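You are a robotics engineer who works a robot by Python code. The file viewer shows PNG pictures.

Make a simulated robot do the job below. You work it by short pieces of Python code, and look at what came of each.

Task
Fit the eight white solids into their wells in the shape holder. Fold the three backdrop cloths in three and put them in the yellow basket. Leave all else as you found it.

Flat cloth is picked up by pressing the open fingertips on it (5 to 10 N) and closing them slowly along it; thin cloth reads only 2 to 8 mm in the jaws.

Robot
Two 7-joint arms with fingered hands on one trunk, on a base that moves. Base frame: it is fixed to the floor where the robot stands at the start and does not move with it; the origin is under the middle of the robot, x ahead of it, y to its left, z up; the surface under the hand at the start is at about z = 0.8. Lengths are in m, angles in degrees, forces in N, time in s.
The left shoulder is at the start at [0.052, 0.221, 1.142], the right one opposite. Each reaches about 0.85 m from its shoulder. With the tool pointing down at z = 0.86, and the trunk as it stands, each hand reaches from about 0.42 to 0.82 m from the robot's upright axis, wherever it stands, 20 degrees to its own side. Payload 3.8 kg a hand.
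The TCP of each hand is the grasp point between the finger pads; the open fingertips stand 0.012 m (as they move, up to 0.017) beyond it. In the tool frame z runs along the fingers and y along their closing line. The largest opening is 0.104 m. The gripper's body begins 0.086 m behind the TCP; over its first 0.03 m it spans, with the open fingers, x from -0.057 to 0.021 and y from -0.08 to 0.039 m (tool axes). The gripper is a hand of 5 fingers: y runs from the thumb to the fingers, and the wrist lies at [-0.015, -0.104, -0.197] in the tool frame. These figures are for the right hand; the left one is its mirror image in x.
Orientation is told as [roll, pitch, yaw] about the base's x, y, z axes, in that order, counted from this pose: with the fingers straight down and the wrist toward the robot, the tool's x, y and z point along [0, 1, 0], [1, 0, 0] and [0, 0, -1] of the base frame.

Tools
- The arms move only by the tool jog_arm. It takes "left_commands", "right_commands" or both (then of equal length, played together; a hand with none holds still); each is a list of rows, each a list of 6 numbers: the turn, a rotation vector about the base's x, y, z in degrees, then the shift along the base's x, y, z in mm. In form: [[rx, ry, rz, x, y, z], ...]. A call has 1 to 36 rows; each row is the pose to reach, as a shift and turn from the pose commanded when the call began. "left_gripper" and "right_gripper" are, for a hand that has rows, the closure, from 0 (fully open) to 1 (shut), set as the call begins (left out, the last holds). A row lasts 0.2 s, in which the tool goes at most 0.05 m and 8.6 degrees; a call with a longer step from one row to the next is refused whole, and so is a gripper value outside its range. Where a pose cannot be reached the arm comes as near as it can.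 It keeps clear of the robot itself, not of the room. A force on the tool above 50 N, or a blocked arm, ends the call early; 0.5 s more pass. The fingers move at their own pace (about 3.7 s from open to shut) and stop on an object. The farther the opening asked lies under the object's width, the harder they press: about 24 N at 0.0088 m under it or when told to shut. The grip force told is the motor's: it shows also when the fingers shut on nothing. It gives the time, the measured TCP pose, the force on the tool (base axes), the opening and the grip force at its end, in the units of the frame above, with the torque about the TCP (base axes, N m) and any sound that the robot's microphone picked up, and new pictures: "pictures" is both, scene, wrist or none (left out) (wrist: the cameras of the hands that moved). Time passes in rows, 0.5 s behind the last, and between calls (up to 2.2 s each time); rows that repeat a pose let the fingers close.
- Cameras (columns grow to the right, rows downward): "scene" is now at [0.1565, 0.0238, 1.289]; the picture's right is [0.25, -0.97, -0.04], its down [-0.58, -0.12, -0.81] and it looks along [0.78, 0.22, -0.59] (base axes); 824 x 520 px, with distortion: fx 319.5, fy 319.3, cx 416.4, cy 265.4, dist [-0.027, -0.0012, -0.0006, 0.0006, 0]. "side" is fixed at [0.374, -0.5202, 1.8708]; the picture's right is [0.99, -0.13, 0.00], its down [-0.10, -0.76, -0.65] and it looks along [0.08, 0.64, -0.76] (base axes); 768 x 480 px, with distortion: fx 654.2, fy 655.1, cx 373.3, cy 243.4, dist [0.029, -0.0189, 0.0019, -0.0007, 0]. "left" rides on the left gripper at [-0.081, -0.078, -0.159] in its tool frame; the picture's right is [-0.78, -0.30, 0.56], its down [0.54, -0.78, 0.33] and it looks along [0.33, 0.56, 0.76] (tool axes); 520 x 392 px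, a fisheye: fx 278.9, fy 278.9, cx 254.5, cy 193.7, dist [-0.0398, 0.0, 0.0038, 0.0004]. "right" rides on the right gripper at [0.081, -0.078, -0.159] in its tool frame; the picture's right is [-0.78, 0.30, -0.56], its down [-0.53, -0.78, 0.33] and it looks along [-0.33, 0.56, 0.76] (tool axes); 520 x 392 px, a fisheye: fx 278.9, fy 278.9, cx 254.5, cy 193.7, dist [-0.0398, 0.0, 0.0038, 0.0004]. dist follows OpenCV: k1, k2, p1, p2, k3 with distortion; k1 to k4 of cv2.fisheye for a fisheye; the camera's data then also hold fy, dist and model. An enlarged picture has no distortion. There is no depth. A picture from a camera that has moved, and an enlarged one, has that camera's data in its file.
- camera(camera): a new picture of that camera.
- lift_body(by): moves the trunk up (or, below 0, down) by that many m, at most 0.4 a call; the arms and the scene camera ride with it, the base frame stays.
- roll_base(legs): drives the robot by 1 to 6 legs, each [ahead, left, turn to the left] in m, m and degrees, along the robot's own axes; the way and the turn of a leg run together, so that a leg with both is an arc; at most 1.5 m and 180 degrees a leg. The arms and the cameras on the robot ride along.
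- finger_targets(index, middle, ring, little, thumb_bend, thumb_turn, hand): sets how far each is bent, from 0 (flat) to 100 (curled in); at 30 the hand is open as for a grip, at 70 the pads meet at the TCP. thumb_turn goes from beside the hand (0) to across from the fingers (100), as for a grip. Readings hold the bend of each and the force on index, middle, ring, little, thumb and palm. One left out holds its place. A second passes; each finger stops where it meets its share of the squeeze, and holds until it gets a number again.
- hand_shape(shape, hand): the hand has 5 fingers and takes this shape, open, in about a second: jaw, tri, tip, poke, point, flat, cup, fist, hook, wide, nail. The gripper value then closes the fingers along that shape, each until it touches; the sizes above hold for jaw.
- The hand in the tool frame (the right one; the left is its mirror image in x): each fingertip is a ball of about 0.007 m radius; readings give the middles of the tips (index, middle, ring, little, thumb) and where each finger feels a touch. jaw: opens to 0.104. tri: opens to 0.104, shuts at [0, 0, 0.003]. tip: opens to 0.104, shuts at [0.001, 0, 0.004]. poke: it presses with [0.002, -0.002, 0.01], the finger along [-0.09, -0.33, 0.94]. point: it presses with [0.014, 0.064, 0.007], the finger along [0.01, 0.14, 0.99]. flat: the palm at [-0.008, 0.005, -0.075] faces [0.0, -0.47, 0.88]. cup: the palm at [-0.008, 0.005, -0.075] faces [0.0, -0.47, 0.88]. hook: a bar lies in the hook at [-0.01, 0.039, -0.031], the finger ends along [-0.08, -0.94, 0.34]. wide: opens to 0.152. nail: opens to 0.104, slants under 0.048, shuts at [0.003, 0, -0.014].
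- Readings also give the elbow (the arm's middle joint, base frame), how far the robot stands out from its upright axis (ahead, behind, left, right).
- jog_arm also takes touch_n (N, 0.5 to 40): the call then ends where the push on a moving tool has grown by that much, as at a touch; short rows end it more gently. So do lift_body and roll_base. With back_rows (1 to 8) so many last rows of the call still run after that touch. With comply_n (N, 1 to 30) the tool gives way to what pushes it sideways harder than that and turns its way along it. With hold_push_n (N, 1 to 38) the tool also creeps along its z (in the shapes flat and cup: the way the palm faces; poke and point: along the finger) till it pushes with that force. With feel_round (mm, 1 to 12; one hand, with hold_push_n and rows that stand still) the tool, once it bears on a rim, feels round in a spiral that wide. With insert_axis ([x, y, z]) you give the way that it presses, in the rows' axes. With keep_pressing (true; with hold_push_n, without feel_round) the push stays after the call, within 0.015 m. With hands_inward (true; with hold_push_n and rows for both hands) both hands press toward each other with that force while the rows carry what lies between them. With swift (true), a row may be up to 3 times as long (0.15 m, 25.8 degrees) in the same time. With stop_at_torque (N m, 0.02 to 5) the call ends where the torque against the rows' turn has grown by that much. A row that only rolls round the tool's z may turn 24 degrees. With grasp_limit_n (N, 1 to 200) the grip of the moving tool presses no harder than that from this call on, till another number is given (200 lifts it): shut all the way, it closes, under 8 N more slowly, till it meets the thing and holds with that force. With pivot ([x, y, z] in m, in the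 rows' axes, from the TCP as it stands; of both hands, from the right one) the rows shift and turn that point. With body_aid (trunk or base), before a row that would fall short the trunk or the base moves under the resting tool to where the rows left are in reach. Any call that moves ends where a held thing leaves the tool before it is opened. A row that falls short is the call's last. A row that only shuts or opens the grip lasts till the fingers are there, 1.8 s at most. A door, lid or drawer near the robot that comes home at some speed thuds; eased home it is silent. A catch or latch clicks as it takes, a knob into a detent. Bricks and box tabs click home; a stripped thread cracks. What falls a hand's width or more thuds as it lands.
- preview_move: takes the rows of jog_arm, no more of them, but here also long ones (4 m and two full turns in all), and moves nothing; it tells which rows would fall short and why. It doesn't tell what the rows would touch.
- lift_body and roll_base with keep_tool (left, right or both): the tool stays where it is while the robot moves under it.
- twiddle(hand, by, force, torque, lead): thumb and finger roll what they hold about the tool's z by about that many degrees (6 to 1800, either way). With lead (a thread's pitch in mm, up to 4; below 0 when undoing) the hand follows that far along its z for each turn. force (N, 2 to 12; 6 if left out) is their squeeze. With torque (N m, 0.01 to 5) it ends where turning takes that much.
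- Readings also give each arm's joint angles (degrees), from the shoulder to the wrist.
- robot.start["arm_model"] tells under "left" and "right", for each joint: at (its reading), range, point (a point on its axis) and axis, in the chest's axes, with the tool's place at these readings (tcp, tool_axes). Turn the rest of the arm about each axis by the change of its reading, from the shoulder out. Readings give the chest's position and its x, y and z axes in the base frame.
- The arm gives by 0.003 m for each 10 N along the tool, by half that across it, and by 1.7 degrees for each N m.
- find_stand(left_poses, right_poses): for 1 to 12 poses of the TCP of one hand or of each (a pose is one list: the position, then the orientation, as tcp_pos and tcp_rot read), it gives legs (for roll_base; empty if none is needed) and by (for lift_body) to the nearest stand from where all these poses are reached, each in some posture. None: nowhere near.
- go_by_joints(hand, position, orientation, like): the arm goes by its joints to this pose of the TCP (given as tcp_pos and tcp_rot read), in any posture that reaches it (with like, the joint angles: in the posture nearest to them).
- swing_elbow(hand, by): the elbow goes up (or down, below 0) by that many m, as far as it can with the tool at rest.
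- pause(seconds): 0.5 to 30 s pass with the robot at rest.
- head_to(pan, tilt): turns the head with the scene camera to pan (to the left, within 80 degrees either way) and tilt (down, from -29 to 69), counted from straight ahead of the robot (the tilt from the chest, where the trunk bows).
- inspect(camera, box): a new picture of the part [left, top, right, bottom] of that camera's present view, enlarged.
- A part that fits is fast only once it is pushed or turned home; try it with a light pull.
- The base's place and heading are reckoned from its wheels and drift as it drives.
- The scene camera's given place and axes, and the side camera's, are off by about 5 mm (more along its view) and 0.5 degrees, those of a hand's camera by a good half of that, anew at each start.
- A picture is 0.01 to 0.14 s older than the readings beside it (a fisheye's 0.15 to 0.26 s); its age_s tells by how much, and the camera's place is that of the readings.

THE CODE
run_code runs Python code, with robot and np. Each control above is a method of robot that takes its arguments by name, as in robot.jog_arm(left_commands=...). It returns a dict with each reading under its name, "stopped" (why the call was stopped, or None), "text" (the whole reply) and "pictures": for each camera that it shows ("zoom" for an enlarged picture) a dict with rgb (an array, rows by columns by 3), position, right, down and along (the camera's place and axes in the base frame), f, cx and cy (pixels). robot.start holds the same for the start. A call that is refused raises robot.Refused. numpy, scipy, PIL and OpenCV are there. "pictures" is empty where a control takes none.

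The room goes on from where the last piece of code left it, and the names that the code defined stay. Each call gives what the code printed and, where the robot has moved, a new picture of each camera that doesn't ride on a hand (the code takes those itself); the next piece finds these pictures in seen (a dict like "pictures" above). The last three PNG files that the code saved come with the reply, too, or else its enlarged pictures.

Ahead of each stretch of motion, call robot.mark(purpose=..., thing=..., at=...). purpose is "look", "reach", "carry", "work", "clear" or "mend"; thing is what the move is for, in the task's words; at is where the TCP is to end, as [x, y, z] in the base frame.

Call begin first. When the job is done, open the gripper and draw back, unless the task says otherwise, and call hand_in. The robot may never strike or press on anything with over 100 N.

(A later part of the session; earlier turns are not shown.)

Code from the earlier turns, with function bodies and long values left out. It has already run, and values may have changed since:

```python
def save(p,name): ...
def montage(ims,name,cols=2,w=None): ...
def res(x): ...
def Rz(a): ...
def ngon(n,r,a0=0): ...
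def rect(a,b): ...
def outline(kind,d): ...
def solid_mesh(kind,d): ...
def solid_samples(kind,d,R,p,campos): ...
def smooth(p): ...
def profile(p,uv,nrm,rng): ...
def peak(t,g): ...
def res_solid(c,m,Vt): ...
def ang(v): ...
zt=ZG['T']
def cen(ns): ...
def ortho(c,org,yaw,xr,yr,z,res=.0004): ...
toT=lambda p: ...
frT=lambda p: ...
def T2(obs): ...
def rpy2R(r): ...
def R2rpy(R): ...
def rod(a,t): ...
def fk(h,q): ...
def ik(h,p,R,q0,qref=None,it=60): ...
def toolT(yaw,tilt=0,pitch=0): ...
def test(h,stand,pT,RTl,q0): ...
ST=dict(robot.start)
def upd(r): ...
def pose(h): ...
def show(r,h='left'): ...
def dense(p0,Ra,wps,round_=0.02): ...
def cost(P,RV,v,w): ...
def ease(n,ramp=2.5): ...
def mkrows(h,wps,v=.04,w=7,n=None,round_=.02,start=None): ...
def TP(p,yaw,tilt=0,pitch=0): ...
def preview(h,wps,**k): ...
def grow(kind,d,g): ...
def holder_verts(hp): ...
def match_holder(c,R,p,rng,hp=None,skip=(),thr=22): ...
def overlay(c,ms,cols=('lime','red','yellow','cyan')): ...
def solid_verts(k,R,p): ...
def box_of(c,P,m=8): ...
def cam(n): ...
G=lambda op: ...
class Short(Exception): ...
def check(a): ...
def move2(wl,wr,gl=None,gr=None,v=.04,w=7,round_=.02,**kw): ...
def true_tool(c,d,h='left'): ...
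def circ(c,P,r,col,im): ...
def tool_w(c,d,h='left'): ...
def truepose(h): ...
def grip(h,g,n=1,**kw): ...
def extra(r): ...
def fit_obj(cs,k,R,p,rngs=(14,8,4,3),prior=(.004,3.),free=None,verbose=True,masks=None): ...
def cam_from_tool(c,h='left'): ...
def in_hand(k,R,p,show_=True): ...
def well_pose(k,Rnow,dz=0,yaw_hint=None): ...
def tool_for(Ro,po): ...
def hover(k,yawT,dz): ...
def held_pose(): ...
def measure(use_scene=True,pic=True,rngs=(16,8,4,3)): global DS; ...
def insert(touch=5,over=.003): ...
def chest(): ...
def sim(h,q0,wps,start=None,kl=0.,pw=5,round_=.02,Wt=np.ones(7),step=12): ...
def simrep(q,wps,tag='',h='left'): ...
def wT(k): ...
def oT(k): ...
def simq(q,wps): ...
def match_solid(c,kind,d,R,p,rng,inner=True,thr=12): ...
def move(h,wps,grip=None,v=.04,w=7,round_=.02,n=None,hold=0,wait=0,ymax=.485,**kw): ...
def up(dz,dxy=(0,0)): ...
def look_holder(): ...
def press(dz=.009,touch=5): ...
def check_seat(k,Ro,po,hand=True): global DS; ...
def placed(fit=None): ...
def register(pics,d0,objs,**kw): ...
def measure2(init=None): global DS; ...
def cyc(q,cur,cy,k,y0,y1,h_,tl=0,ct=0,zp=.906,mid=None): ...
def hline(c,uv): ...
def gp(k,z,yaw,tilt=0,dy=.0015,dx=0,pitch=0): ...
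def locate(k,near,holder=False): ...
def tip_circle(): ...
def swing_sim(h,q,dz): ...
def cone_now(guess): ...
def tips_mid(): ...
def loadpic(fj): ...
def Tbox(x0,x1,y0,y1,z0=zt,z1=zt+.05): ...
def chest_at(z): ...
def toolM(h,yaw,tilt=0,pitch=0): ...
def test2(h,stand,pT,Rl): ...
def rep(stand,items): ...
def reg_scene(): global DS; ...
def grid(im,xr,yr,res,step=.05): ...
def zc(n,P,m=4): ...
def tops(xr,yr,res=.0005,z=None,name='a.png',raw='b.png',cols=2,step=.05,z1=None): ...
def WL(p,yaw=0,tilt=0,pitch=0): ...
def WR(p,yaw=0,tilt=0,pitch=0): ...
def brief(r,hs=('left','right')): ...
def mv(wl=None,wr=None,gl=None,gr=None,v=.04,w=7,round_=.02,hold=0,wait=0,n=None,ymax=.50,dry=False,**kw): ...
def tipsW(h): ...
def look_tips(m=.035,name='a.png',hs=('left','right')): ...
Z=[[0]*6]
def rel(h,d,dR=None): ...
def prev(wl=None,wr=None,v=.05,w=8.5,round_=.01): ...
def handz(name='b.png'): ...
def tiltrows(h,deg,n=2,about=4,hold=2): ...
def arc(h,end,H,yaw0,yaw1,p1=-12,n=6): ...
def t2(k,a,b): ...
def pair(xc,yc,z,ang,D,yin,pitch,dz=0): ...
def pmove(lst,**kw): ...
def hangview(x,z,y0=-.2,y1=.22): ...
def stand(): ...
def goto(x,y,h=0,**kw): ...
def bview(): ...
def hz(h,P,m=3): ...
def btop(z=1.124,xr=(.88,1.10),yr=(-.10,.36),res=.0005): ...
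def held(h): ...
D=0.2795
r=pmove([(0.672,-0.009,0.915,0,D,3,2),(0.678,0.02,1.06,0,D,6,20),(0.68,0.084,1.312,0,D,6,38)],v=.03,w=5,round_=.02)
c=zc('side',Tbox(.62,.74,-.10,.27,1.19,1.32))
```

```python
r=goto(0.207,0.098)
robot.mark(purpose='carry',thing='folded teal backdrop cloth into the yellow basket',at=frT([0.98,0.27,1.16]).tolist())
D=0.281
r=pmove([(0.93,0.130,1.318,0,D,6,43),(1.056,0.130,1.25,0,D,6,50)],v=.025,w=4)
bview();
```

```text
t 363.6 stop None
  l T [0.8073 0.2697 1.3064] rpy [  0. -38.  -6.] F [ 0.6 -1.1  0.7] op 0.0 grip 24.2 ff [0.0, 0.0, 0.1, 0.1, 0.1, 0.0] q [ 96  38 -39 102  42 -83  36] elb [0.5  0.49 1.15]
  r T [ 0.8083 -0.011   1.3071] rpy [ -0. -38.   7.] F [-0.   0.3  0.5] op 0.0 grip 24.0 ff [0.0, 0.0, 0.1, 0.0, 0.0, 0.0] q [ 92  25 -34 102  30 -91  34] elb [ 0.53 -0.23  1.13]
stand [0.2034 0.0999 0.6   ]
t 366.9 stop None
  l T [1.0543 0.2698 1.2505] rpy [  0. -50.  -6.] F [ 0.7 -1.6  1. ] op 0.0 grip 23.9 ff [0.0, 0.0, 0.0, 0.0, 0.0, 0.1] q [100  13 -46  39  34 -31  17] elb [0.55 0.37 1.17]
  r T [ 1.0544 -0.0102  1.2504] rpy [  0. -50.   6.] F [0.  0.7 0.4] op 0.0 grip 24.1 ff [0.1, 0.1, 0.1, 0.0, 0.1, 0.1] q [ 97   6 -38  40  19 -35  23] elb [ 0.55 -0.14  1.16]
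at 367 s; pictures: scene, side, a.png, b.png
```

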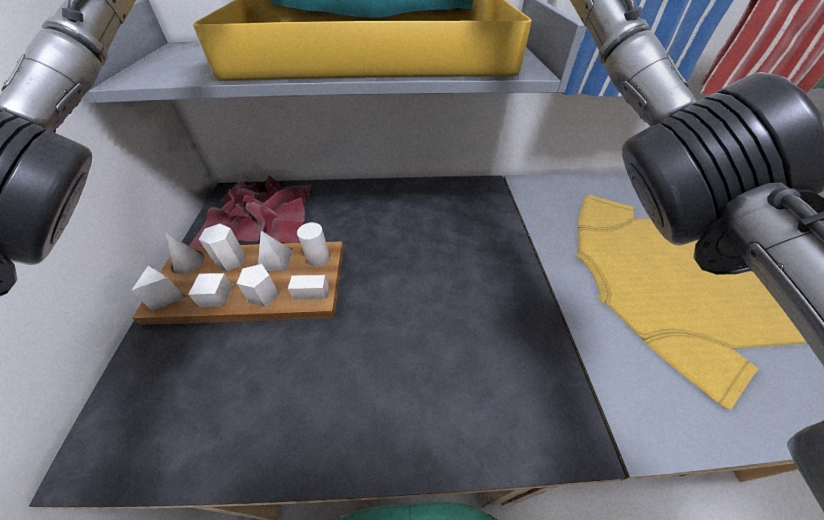

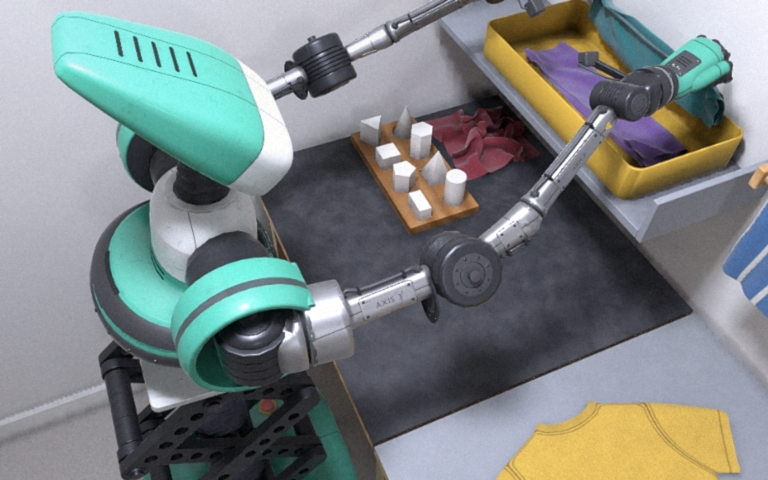

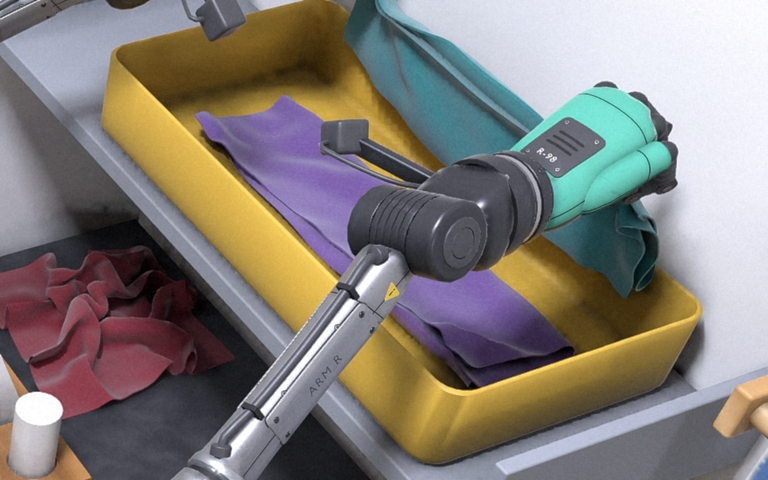

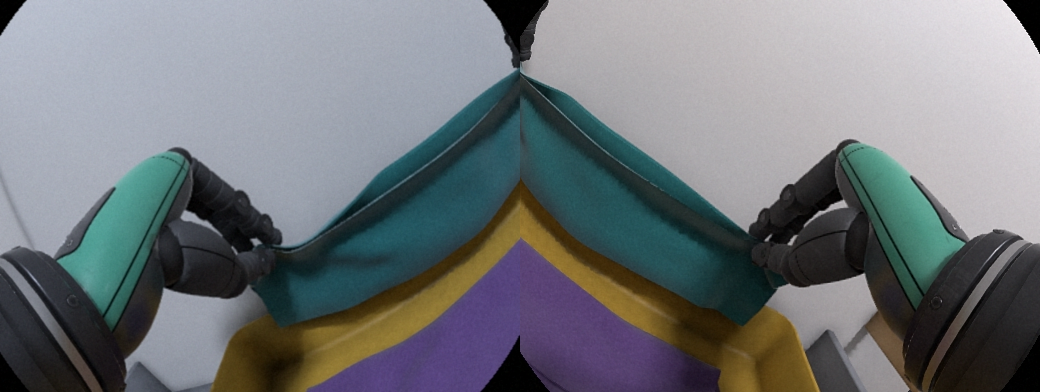

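```python
r=pmove([(1.052,0.130,1.218,0,D,6,47),(1.035,0.130,1.195,0,D,6,39),(1.003,0.130,1.172,0,D,6,26),(0.978,0.130,1.159,0,D,6,16)],v=.014,w=4,round_=.006)
bview();
```

```text
t 370.4 stop None
  l T [0.9782 0.2702 1.1593] rpy [ -0. -16.  -6.] F [ 0.2 -2.3  0.4] op 0.0 grip 24.1 ff [0.1, 0.0, 0.0, 0.0, 0.1, 0.0] q [100  15 -45  44  43 -68  13] elb [0.54 0.38 1.17]
  r T [ 0.9784 -0.0108  1.1592] rpy [ -0. -16.   6.] F [-0.1  1.7  0.6] op 0.0 grip 23.4 ff [0.0, 0.0, 0.0, 0.0, 0.0, 0.0] q [ 98   7 -39  44  33 -71  16] elb [ 0.55 -0.14  1.16]
at 373 s; pictures: scene, side, a.png, b.png
```

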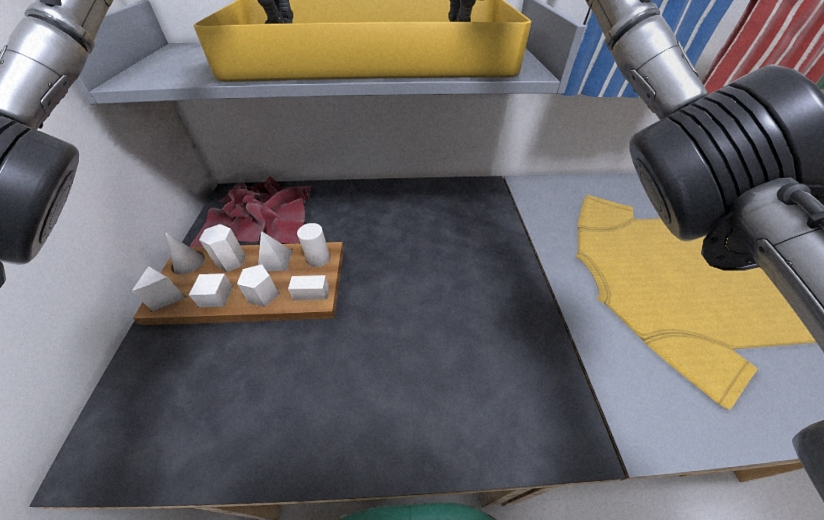

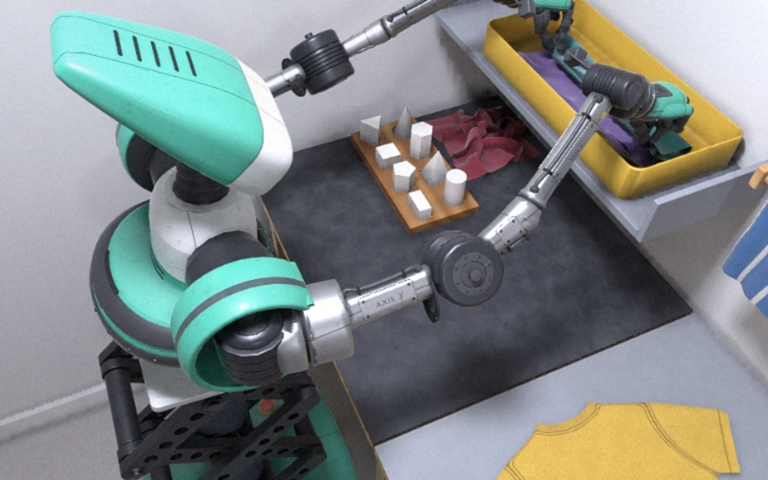

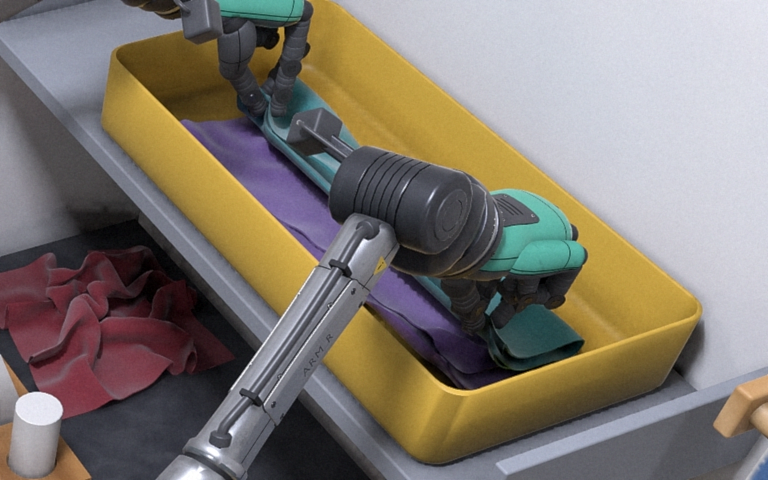

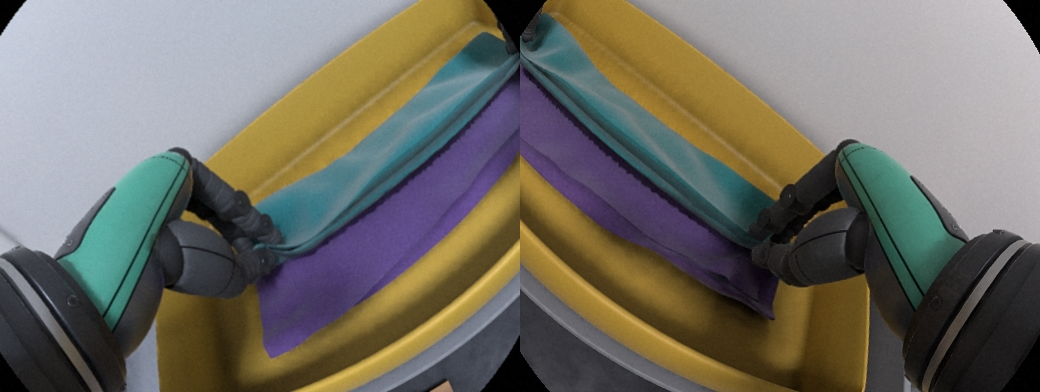

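```python
cs=btop(z=1.128)
c1=zc('side',Tbox(.90,1.08,-.07,.02,1.114,1.15)); c2=zc('side',Tbox(.90,1.08,.22,.33,1.114,1.15)); montage([c1['rgb'],c2['rgb']],'c.png')
```

```text
at 375 s; pictures: a.png, b.png, c.png
```

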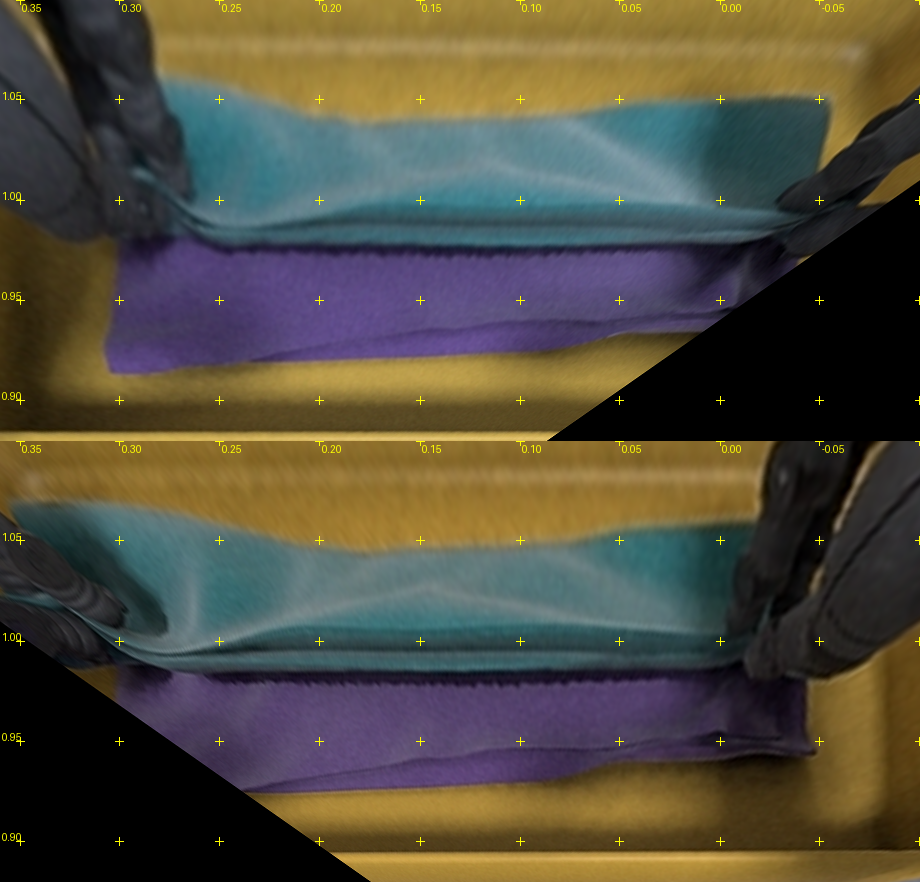

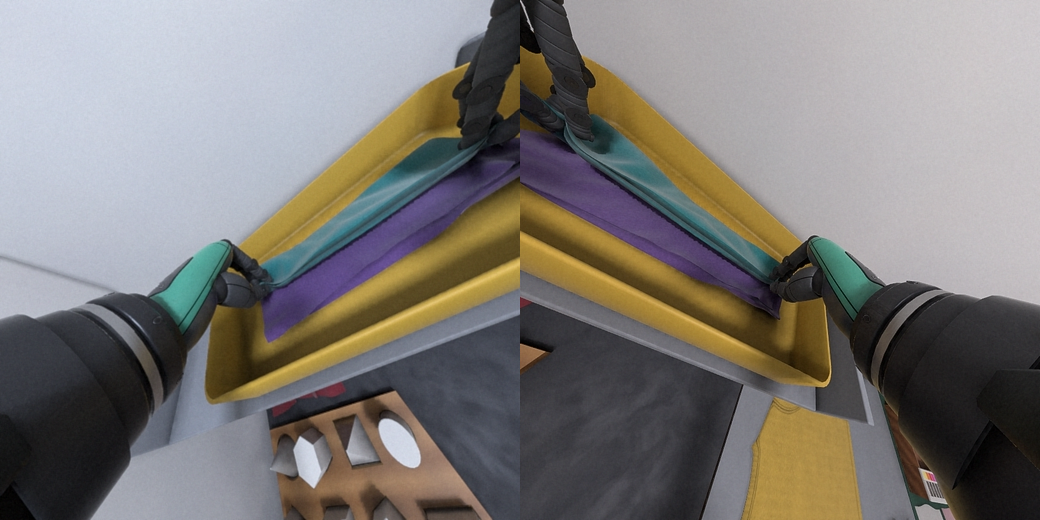

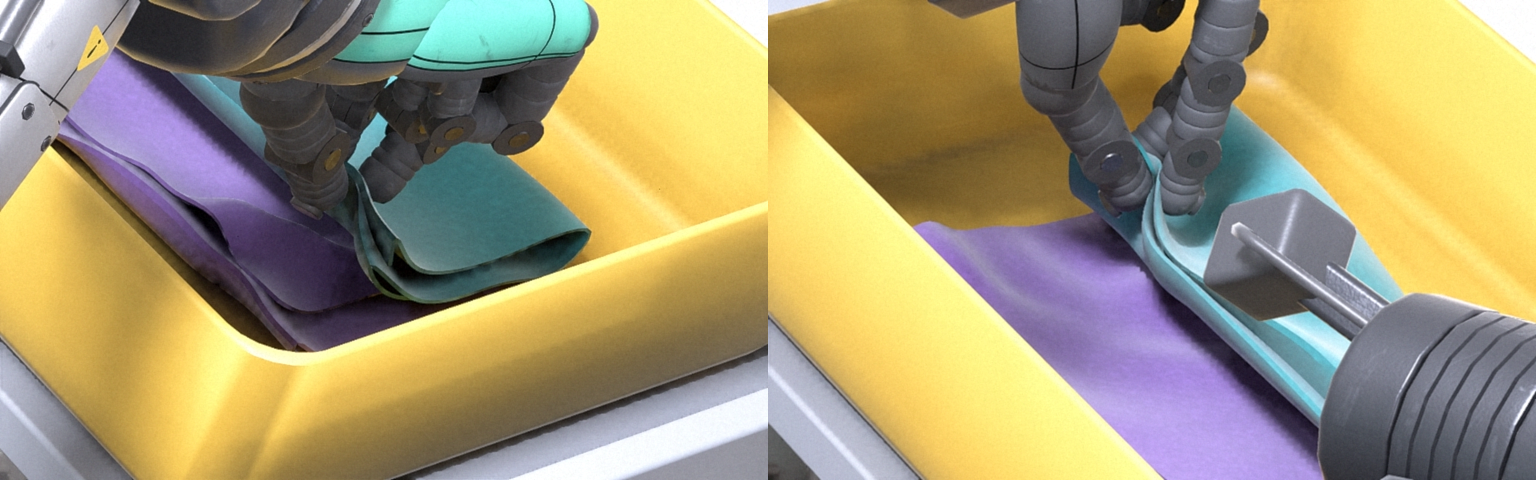

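```python
import subprocess, inspect as _i
print(subprocess.check_output(['date','-u']).decode())
```

```text
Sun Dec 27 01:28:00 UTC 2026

at 375 s; pictures: none, as the robot has not moved
```

```python
for h in ('left','right'):
    print(h, toT(truepose(h)[0]).round(4), ST[h+'_force'] if h+'_force' in ST else '', )
c=bview()
```

```text
left [0.9782 0.2702 1.1593] 
right [ 0.9784 -0.0108  1.1592]
at 375 s; pictures: a.png, b.png
```

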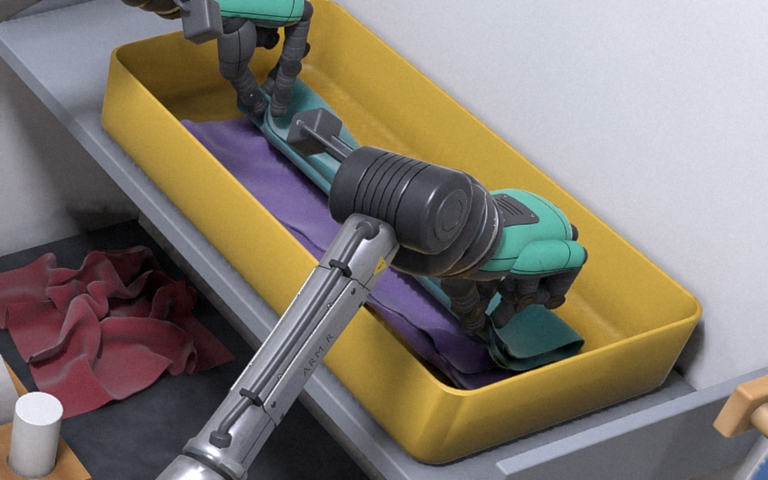

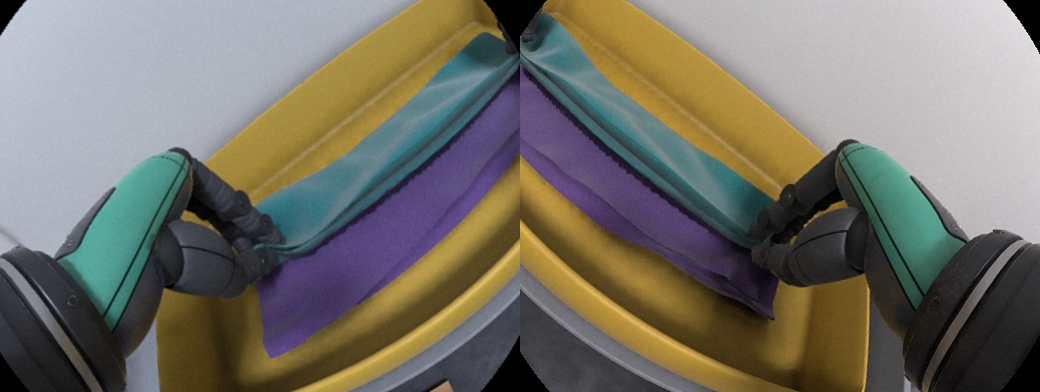

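```python
robot.mark(purpose='carry',thing='teal backdrop cloth into the yellow basket',at=frT([0.964,0.268,1.152]).tolist())
r=pmove([(0.964,0.1297,1.152,0,0.277,6,15)],v=.008,w=3,hold=1)
c=bview()
```

```text
t 376.3 stop None
  l T [0.9643 0.2686 1.152 ] rpy [ -0. -15.  -6.] F [ 0.3 -0.2  0.1] op 0.0 grip 24.1 ff [0.0, 0.0, 0.1, 0.0, 0.0, 0.0] q [ 98  18 -48  51  45 -71  16] elb [0.54 0.39 1.16]
  r T [ 0.9639 -0.0092  1.1525] rpy [  0. -15.   6.] F [-0.2 -0.1  0.5] op 0.0 grip 23.8 ff [0.0, 0.0, 0.1, 0.0, 0.1, 0.0] q [ 96   9 -39  50  33 -75  18] elb [ 0.55 -0.15  1.15]
at 379 s; pictures: scene, side, a.png, b.png
```

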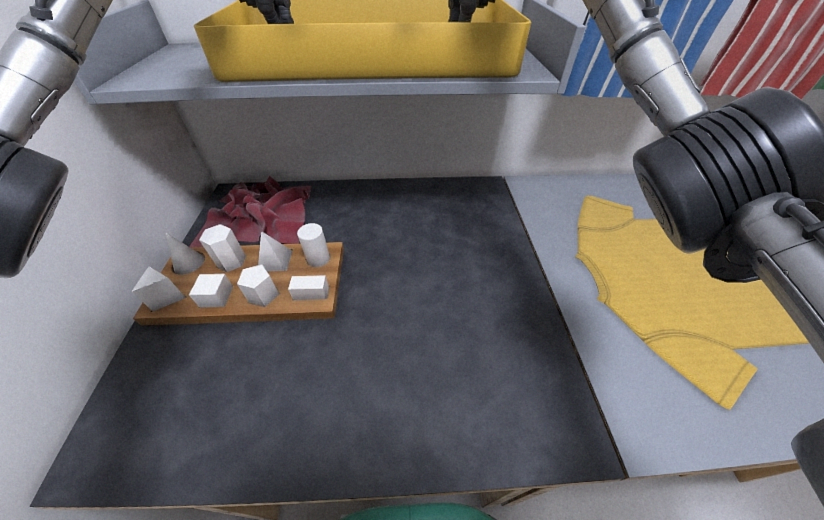

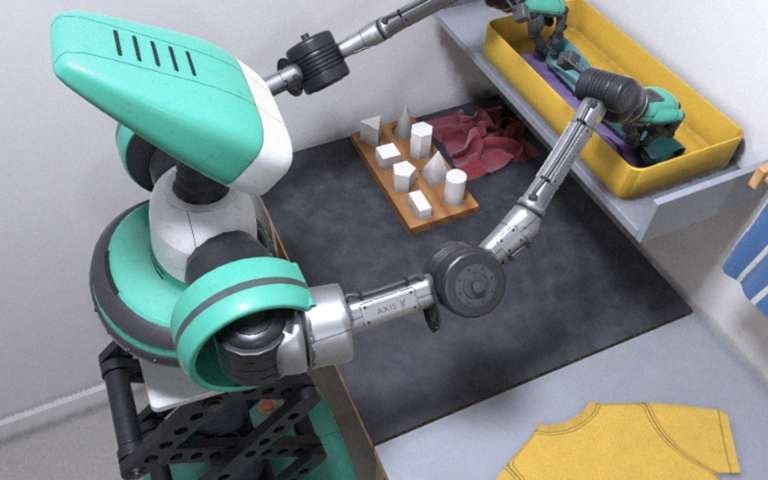

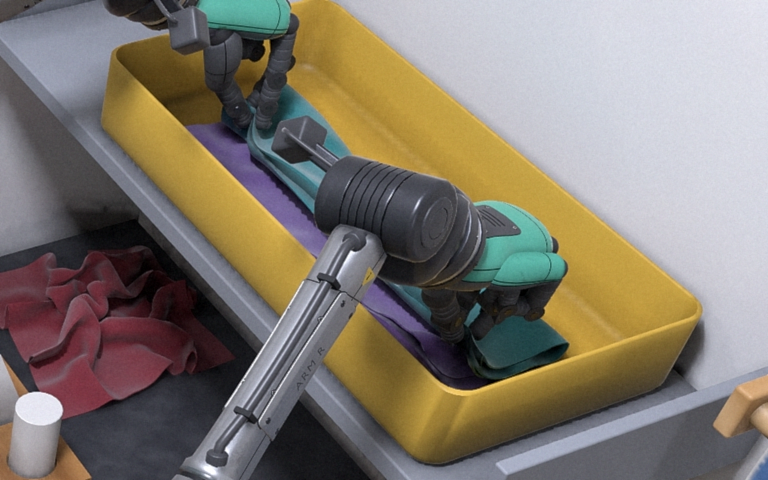

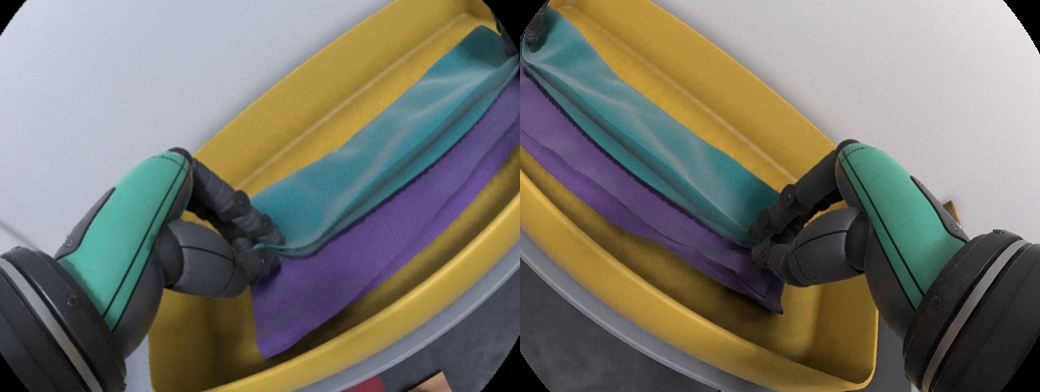

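```python
robot.mark(purpose='clear',thing='teal backdrop cloth in the yellow basket',at=frT([0.87,0.269,1.255]).tolist())
D=0.277
r=pmove([(0.963,0.1297,1.153,0,D,6,15)],gl=G(.032),gr=G(.032),n=2,hold=4)
r=pmove([(0.958,0.13,1.235,0,D,6,16),(0.87,0.13,1.255,0,D,6,22)],v=.025,w=5,round_=.012)
cs=btop(1.13)
c=zc('side',Tbox(.87,1.10,-.10,.36,1.11,1.2),0); save(c,'c.png')
```

```text
t 380.9 stop None
  l T [0.9625 0.2687 1.1524] rpy [ -0. -15.  -6.] F [0.  0.  0.6] op 0.0338 grip 0.1 ff [0.0, 0.1, 0.0, 0.0, 0.1, 0.0] q [ 98  18 -47  52  45 -71  16] elb [0.54 0.39 1.16]
  r T [ 0.963  -0.0086  1.1518] rpy [  0. -15.   6.] F [-0.3 -0.1  0.3] op 0.0315 grip 0.0 ff [0.0, 0.0, 0.1, 0.0, 0.0, 0.1] q [ 95  10 -39  51  33 -75  18] elb [ 0.55 -0.15  1.15]
t 383.5 stop None
  l T [0.8703 0.2683 1.2558] rpy [  0. -22.  -6.] F [0.3 0.1 0.6] op 0.0338 grip 0.0 ff [0.0, 0.1, 0.1, 0.0, 0.1, 0.0] q [ 99  28 -43  79  46 -85  26] elb [0.52 0.44 1.17]
  r T [ 0.87   -0.0091  1.2559] rpy [ -0. -22.   6.] F [ 0.  -0.3  0.4] op 0.0315 grip 0.1 ff [0.1, 0.0, 0.1, 0.1, 0.1, 0.0] q [ 96  18 -37  79  34 -91  27] elb [ 0.55 -0.19  1.15]
at 383 s; pictures: scene, side, a.png, b.png, c.png
```

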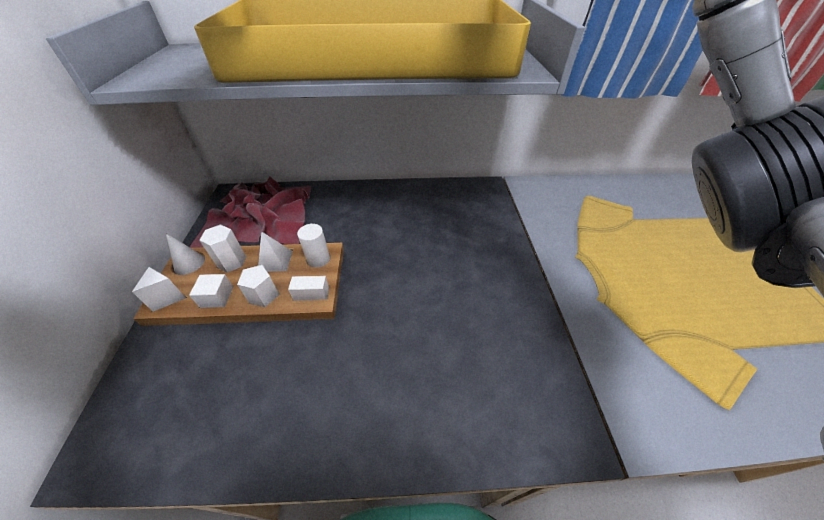

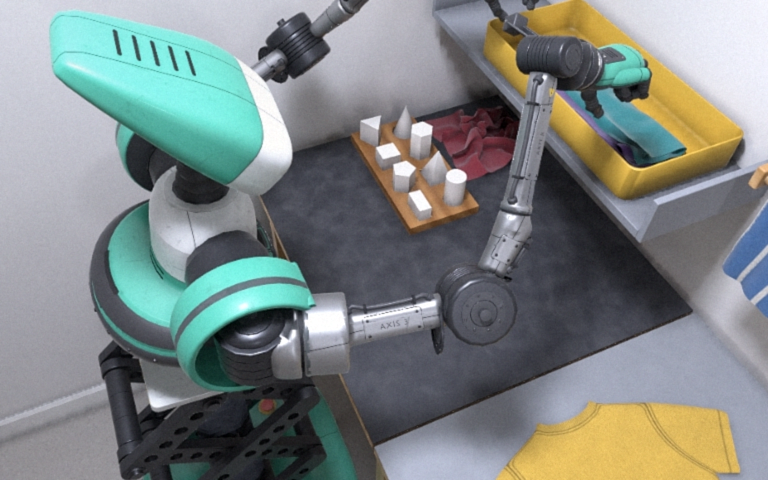

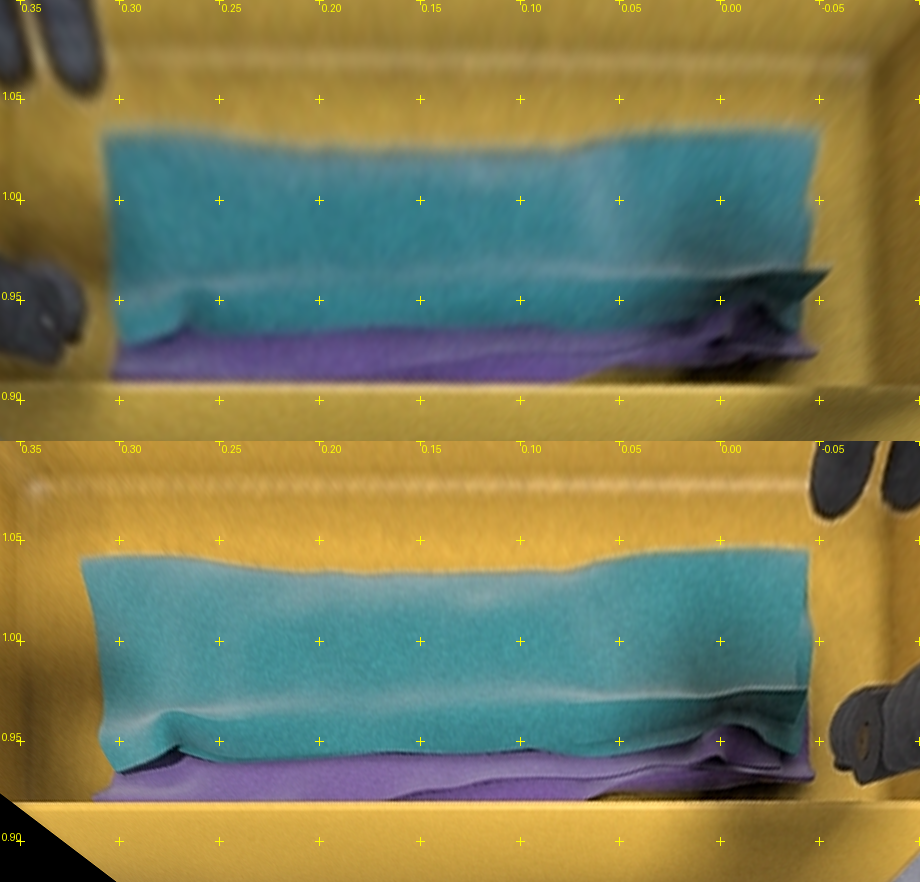

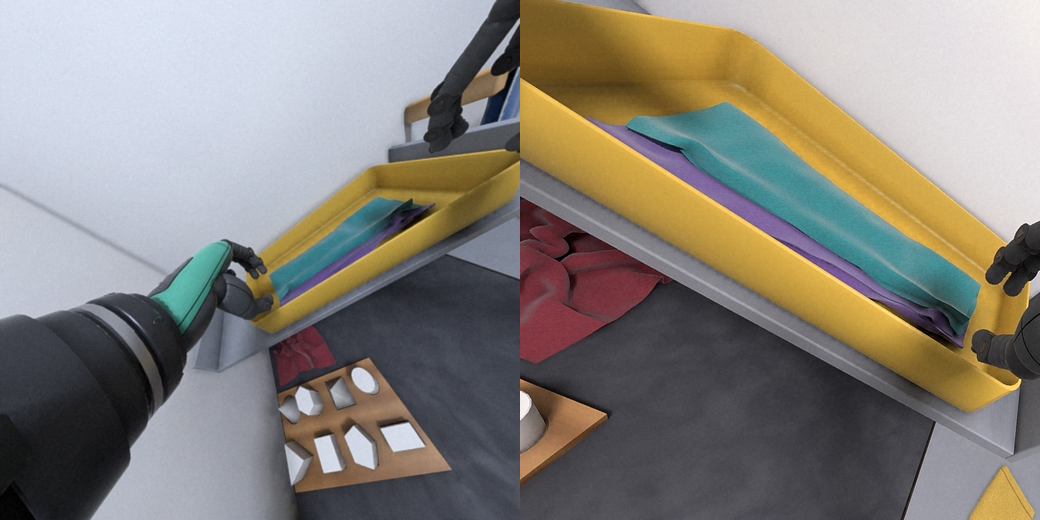

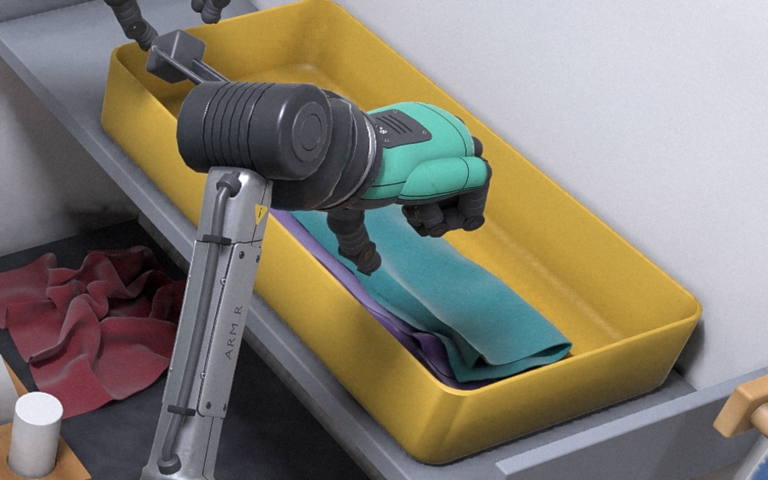

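```python
c1=zc('side',Tbox(.91,1.06,-.07,.03,1.11,1.16),0)
c2=hz('right',Tbox(.91,1.06,-.07,.03,1.11,1.16))
c3=hz('left',Tbox(.91,1.06,-.07,.03,1.11,1.16))
c4=hz('right',Tbox(.91,1.06,.22,.33,1.11,1.16))
montage([c1['rgb'],c2['rgb'],c3['rgb'],c4['rgb']],'c.png',2)
cs=tops((.80,1.10),(.24,.58),res=.0004)
```

```text
at 383 s; pictures: c.png, a.png, b.png
```

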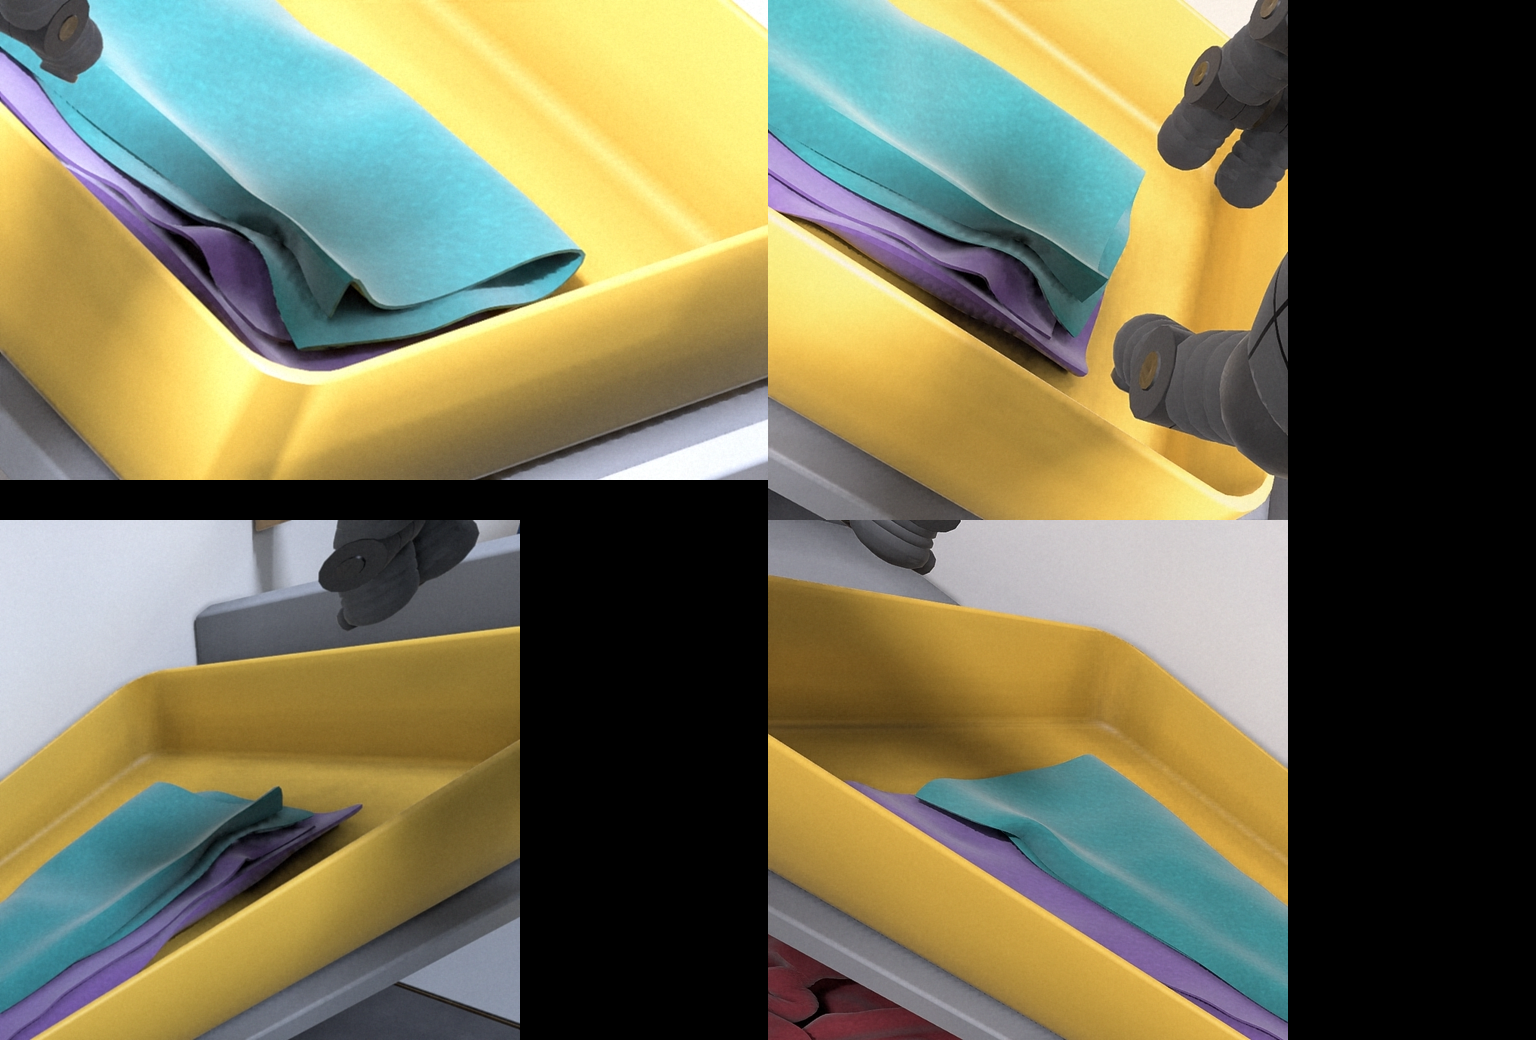

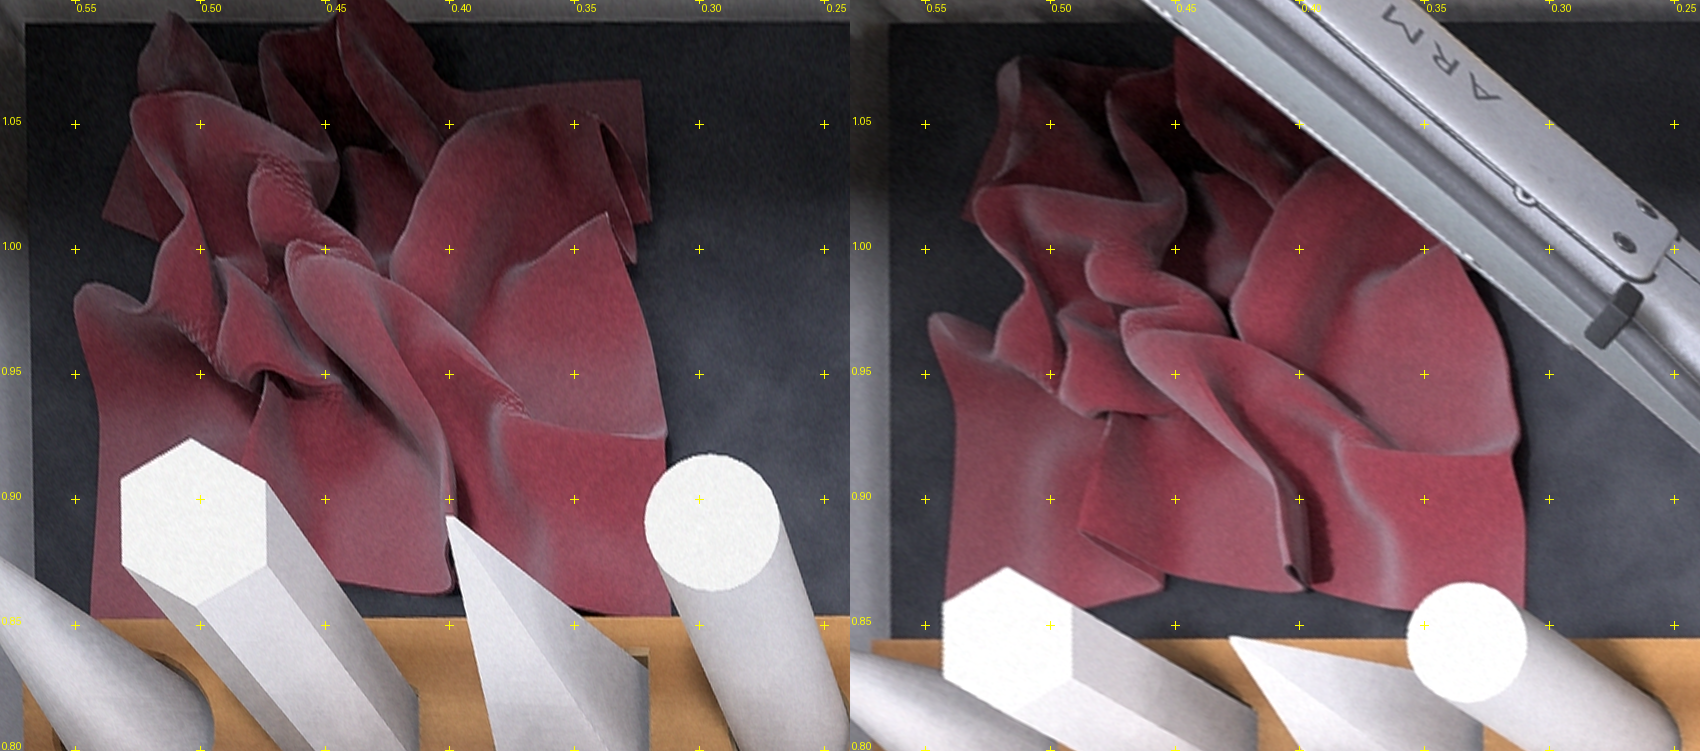

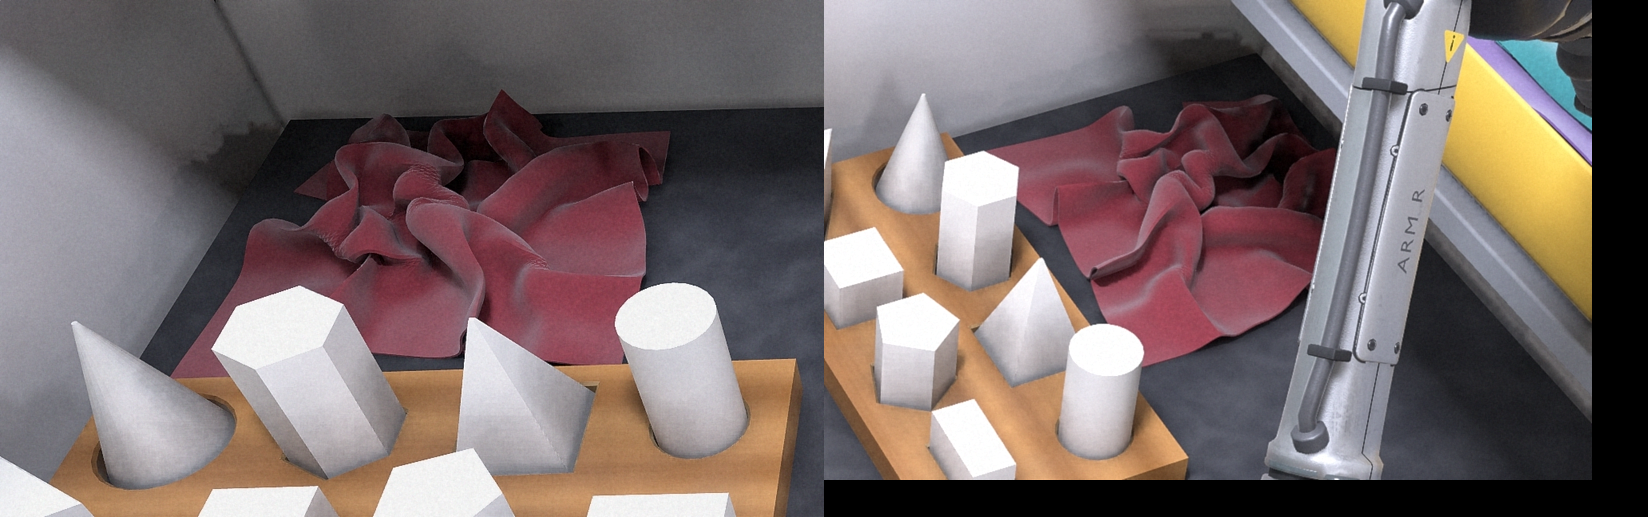

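```python
c1=zc('side',Tbox(.935,1.045,-.05,-.035,1.12,1.14),0)
c2=hz('right',Tbox(.935,1.0,-.05,.0,1.12,1.14))
c3=hz('right',Tbox(.93,.98,.24,.31,1.12,1.14))
c4=zc('side',Tbox(.92,.97,-.05,.05,1.12,1.14),0)
montage([c1['rgb'],c4['rgb'],c2['rgb'],c3['rgb']],'c.png',2)
```

```text
at 383 s; pictures: c.png
```

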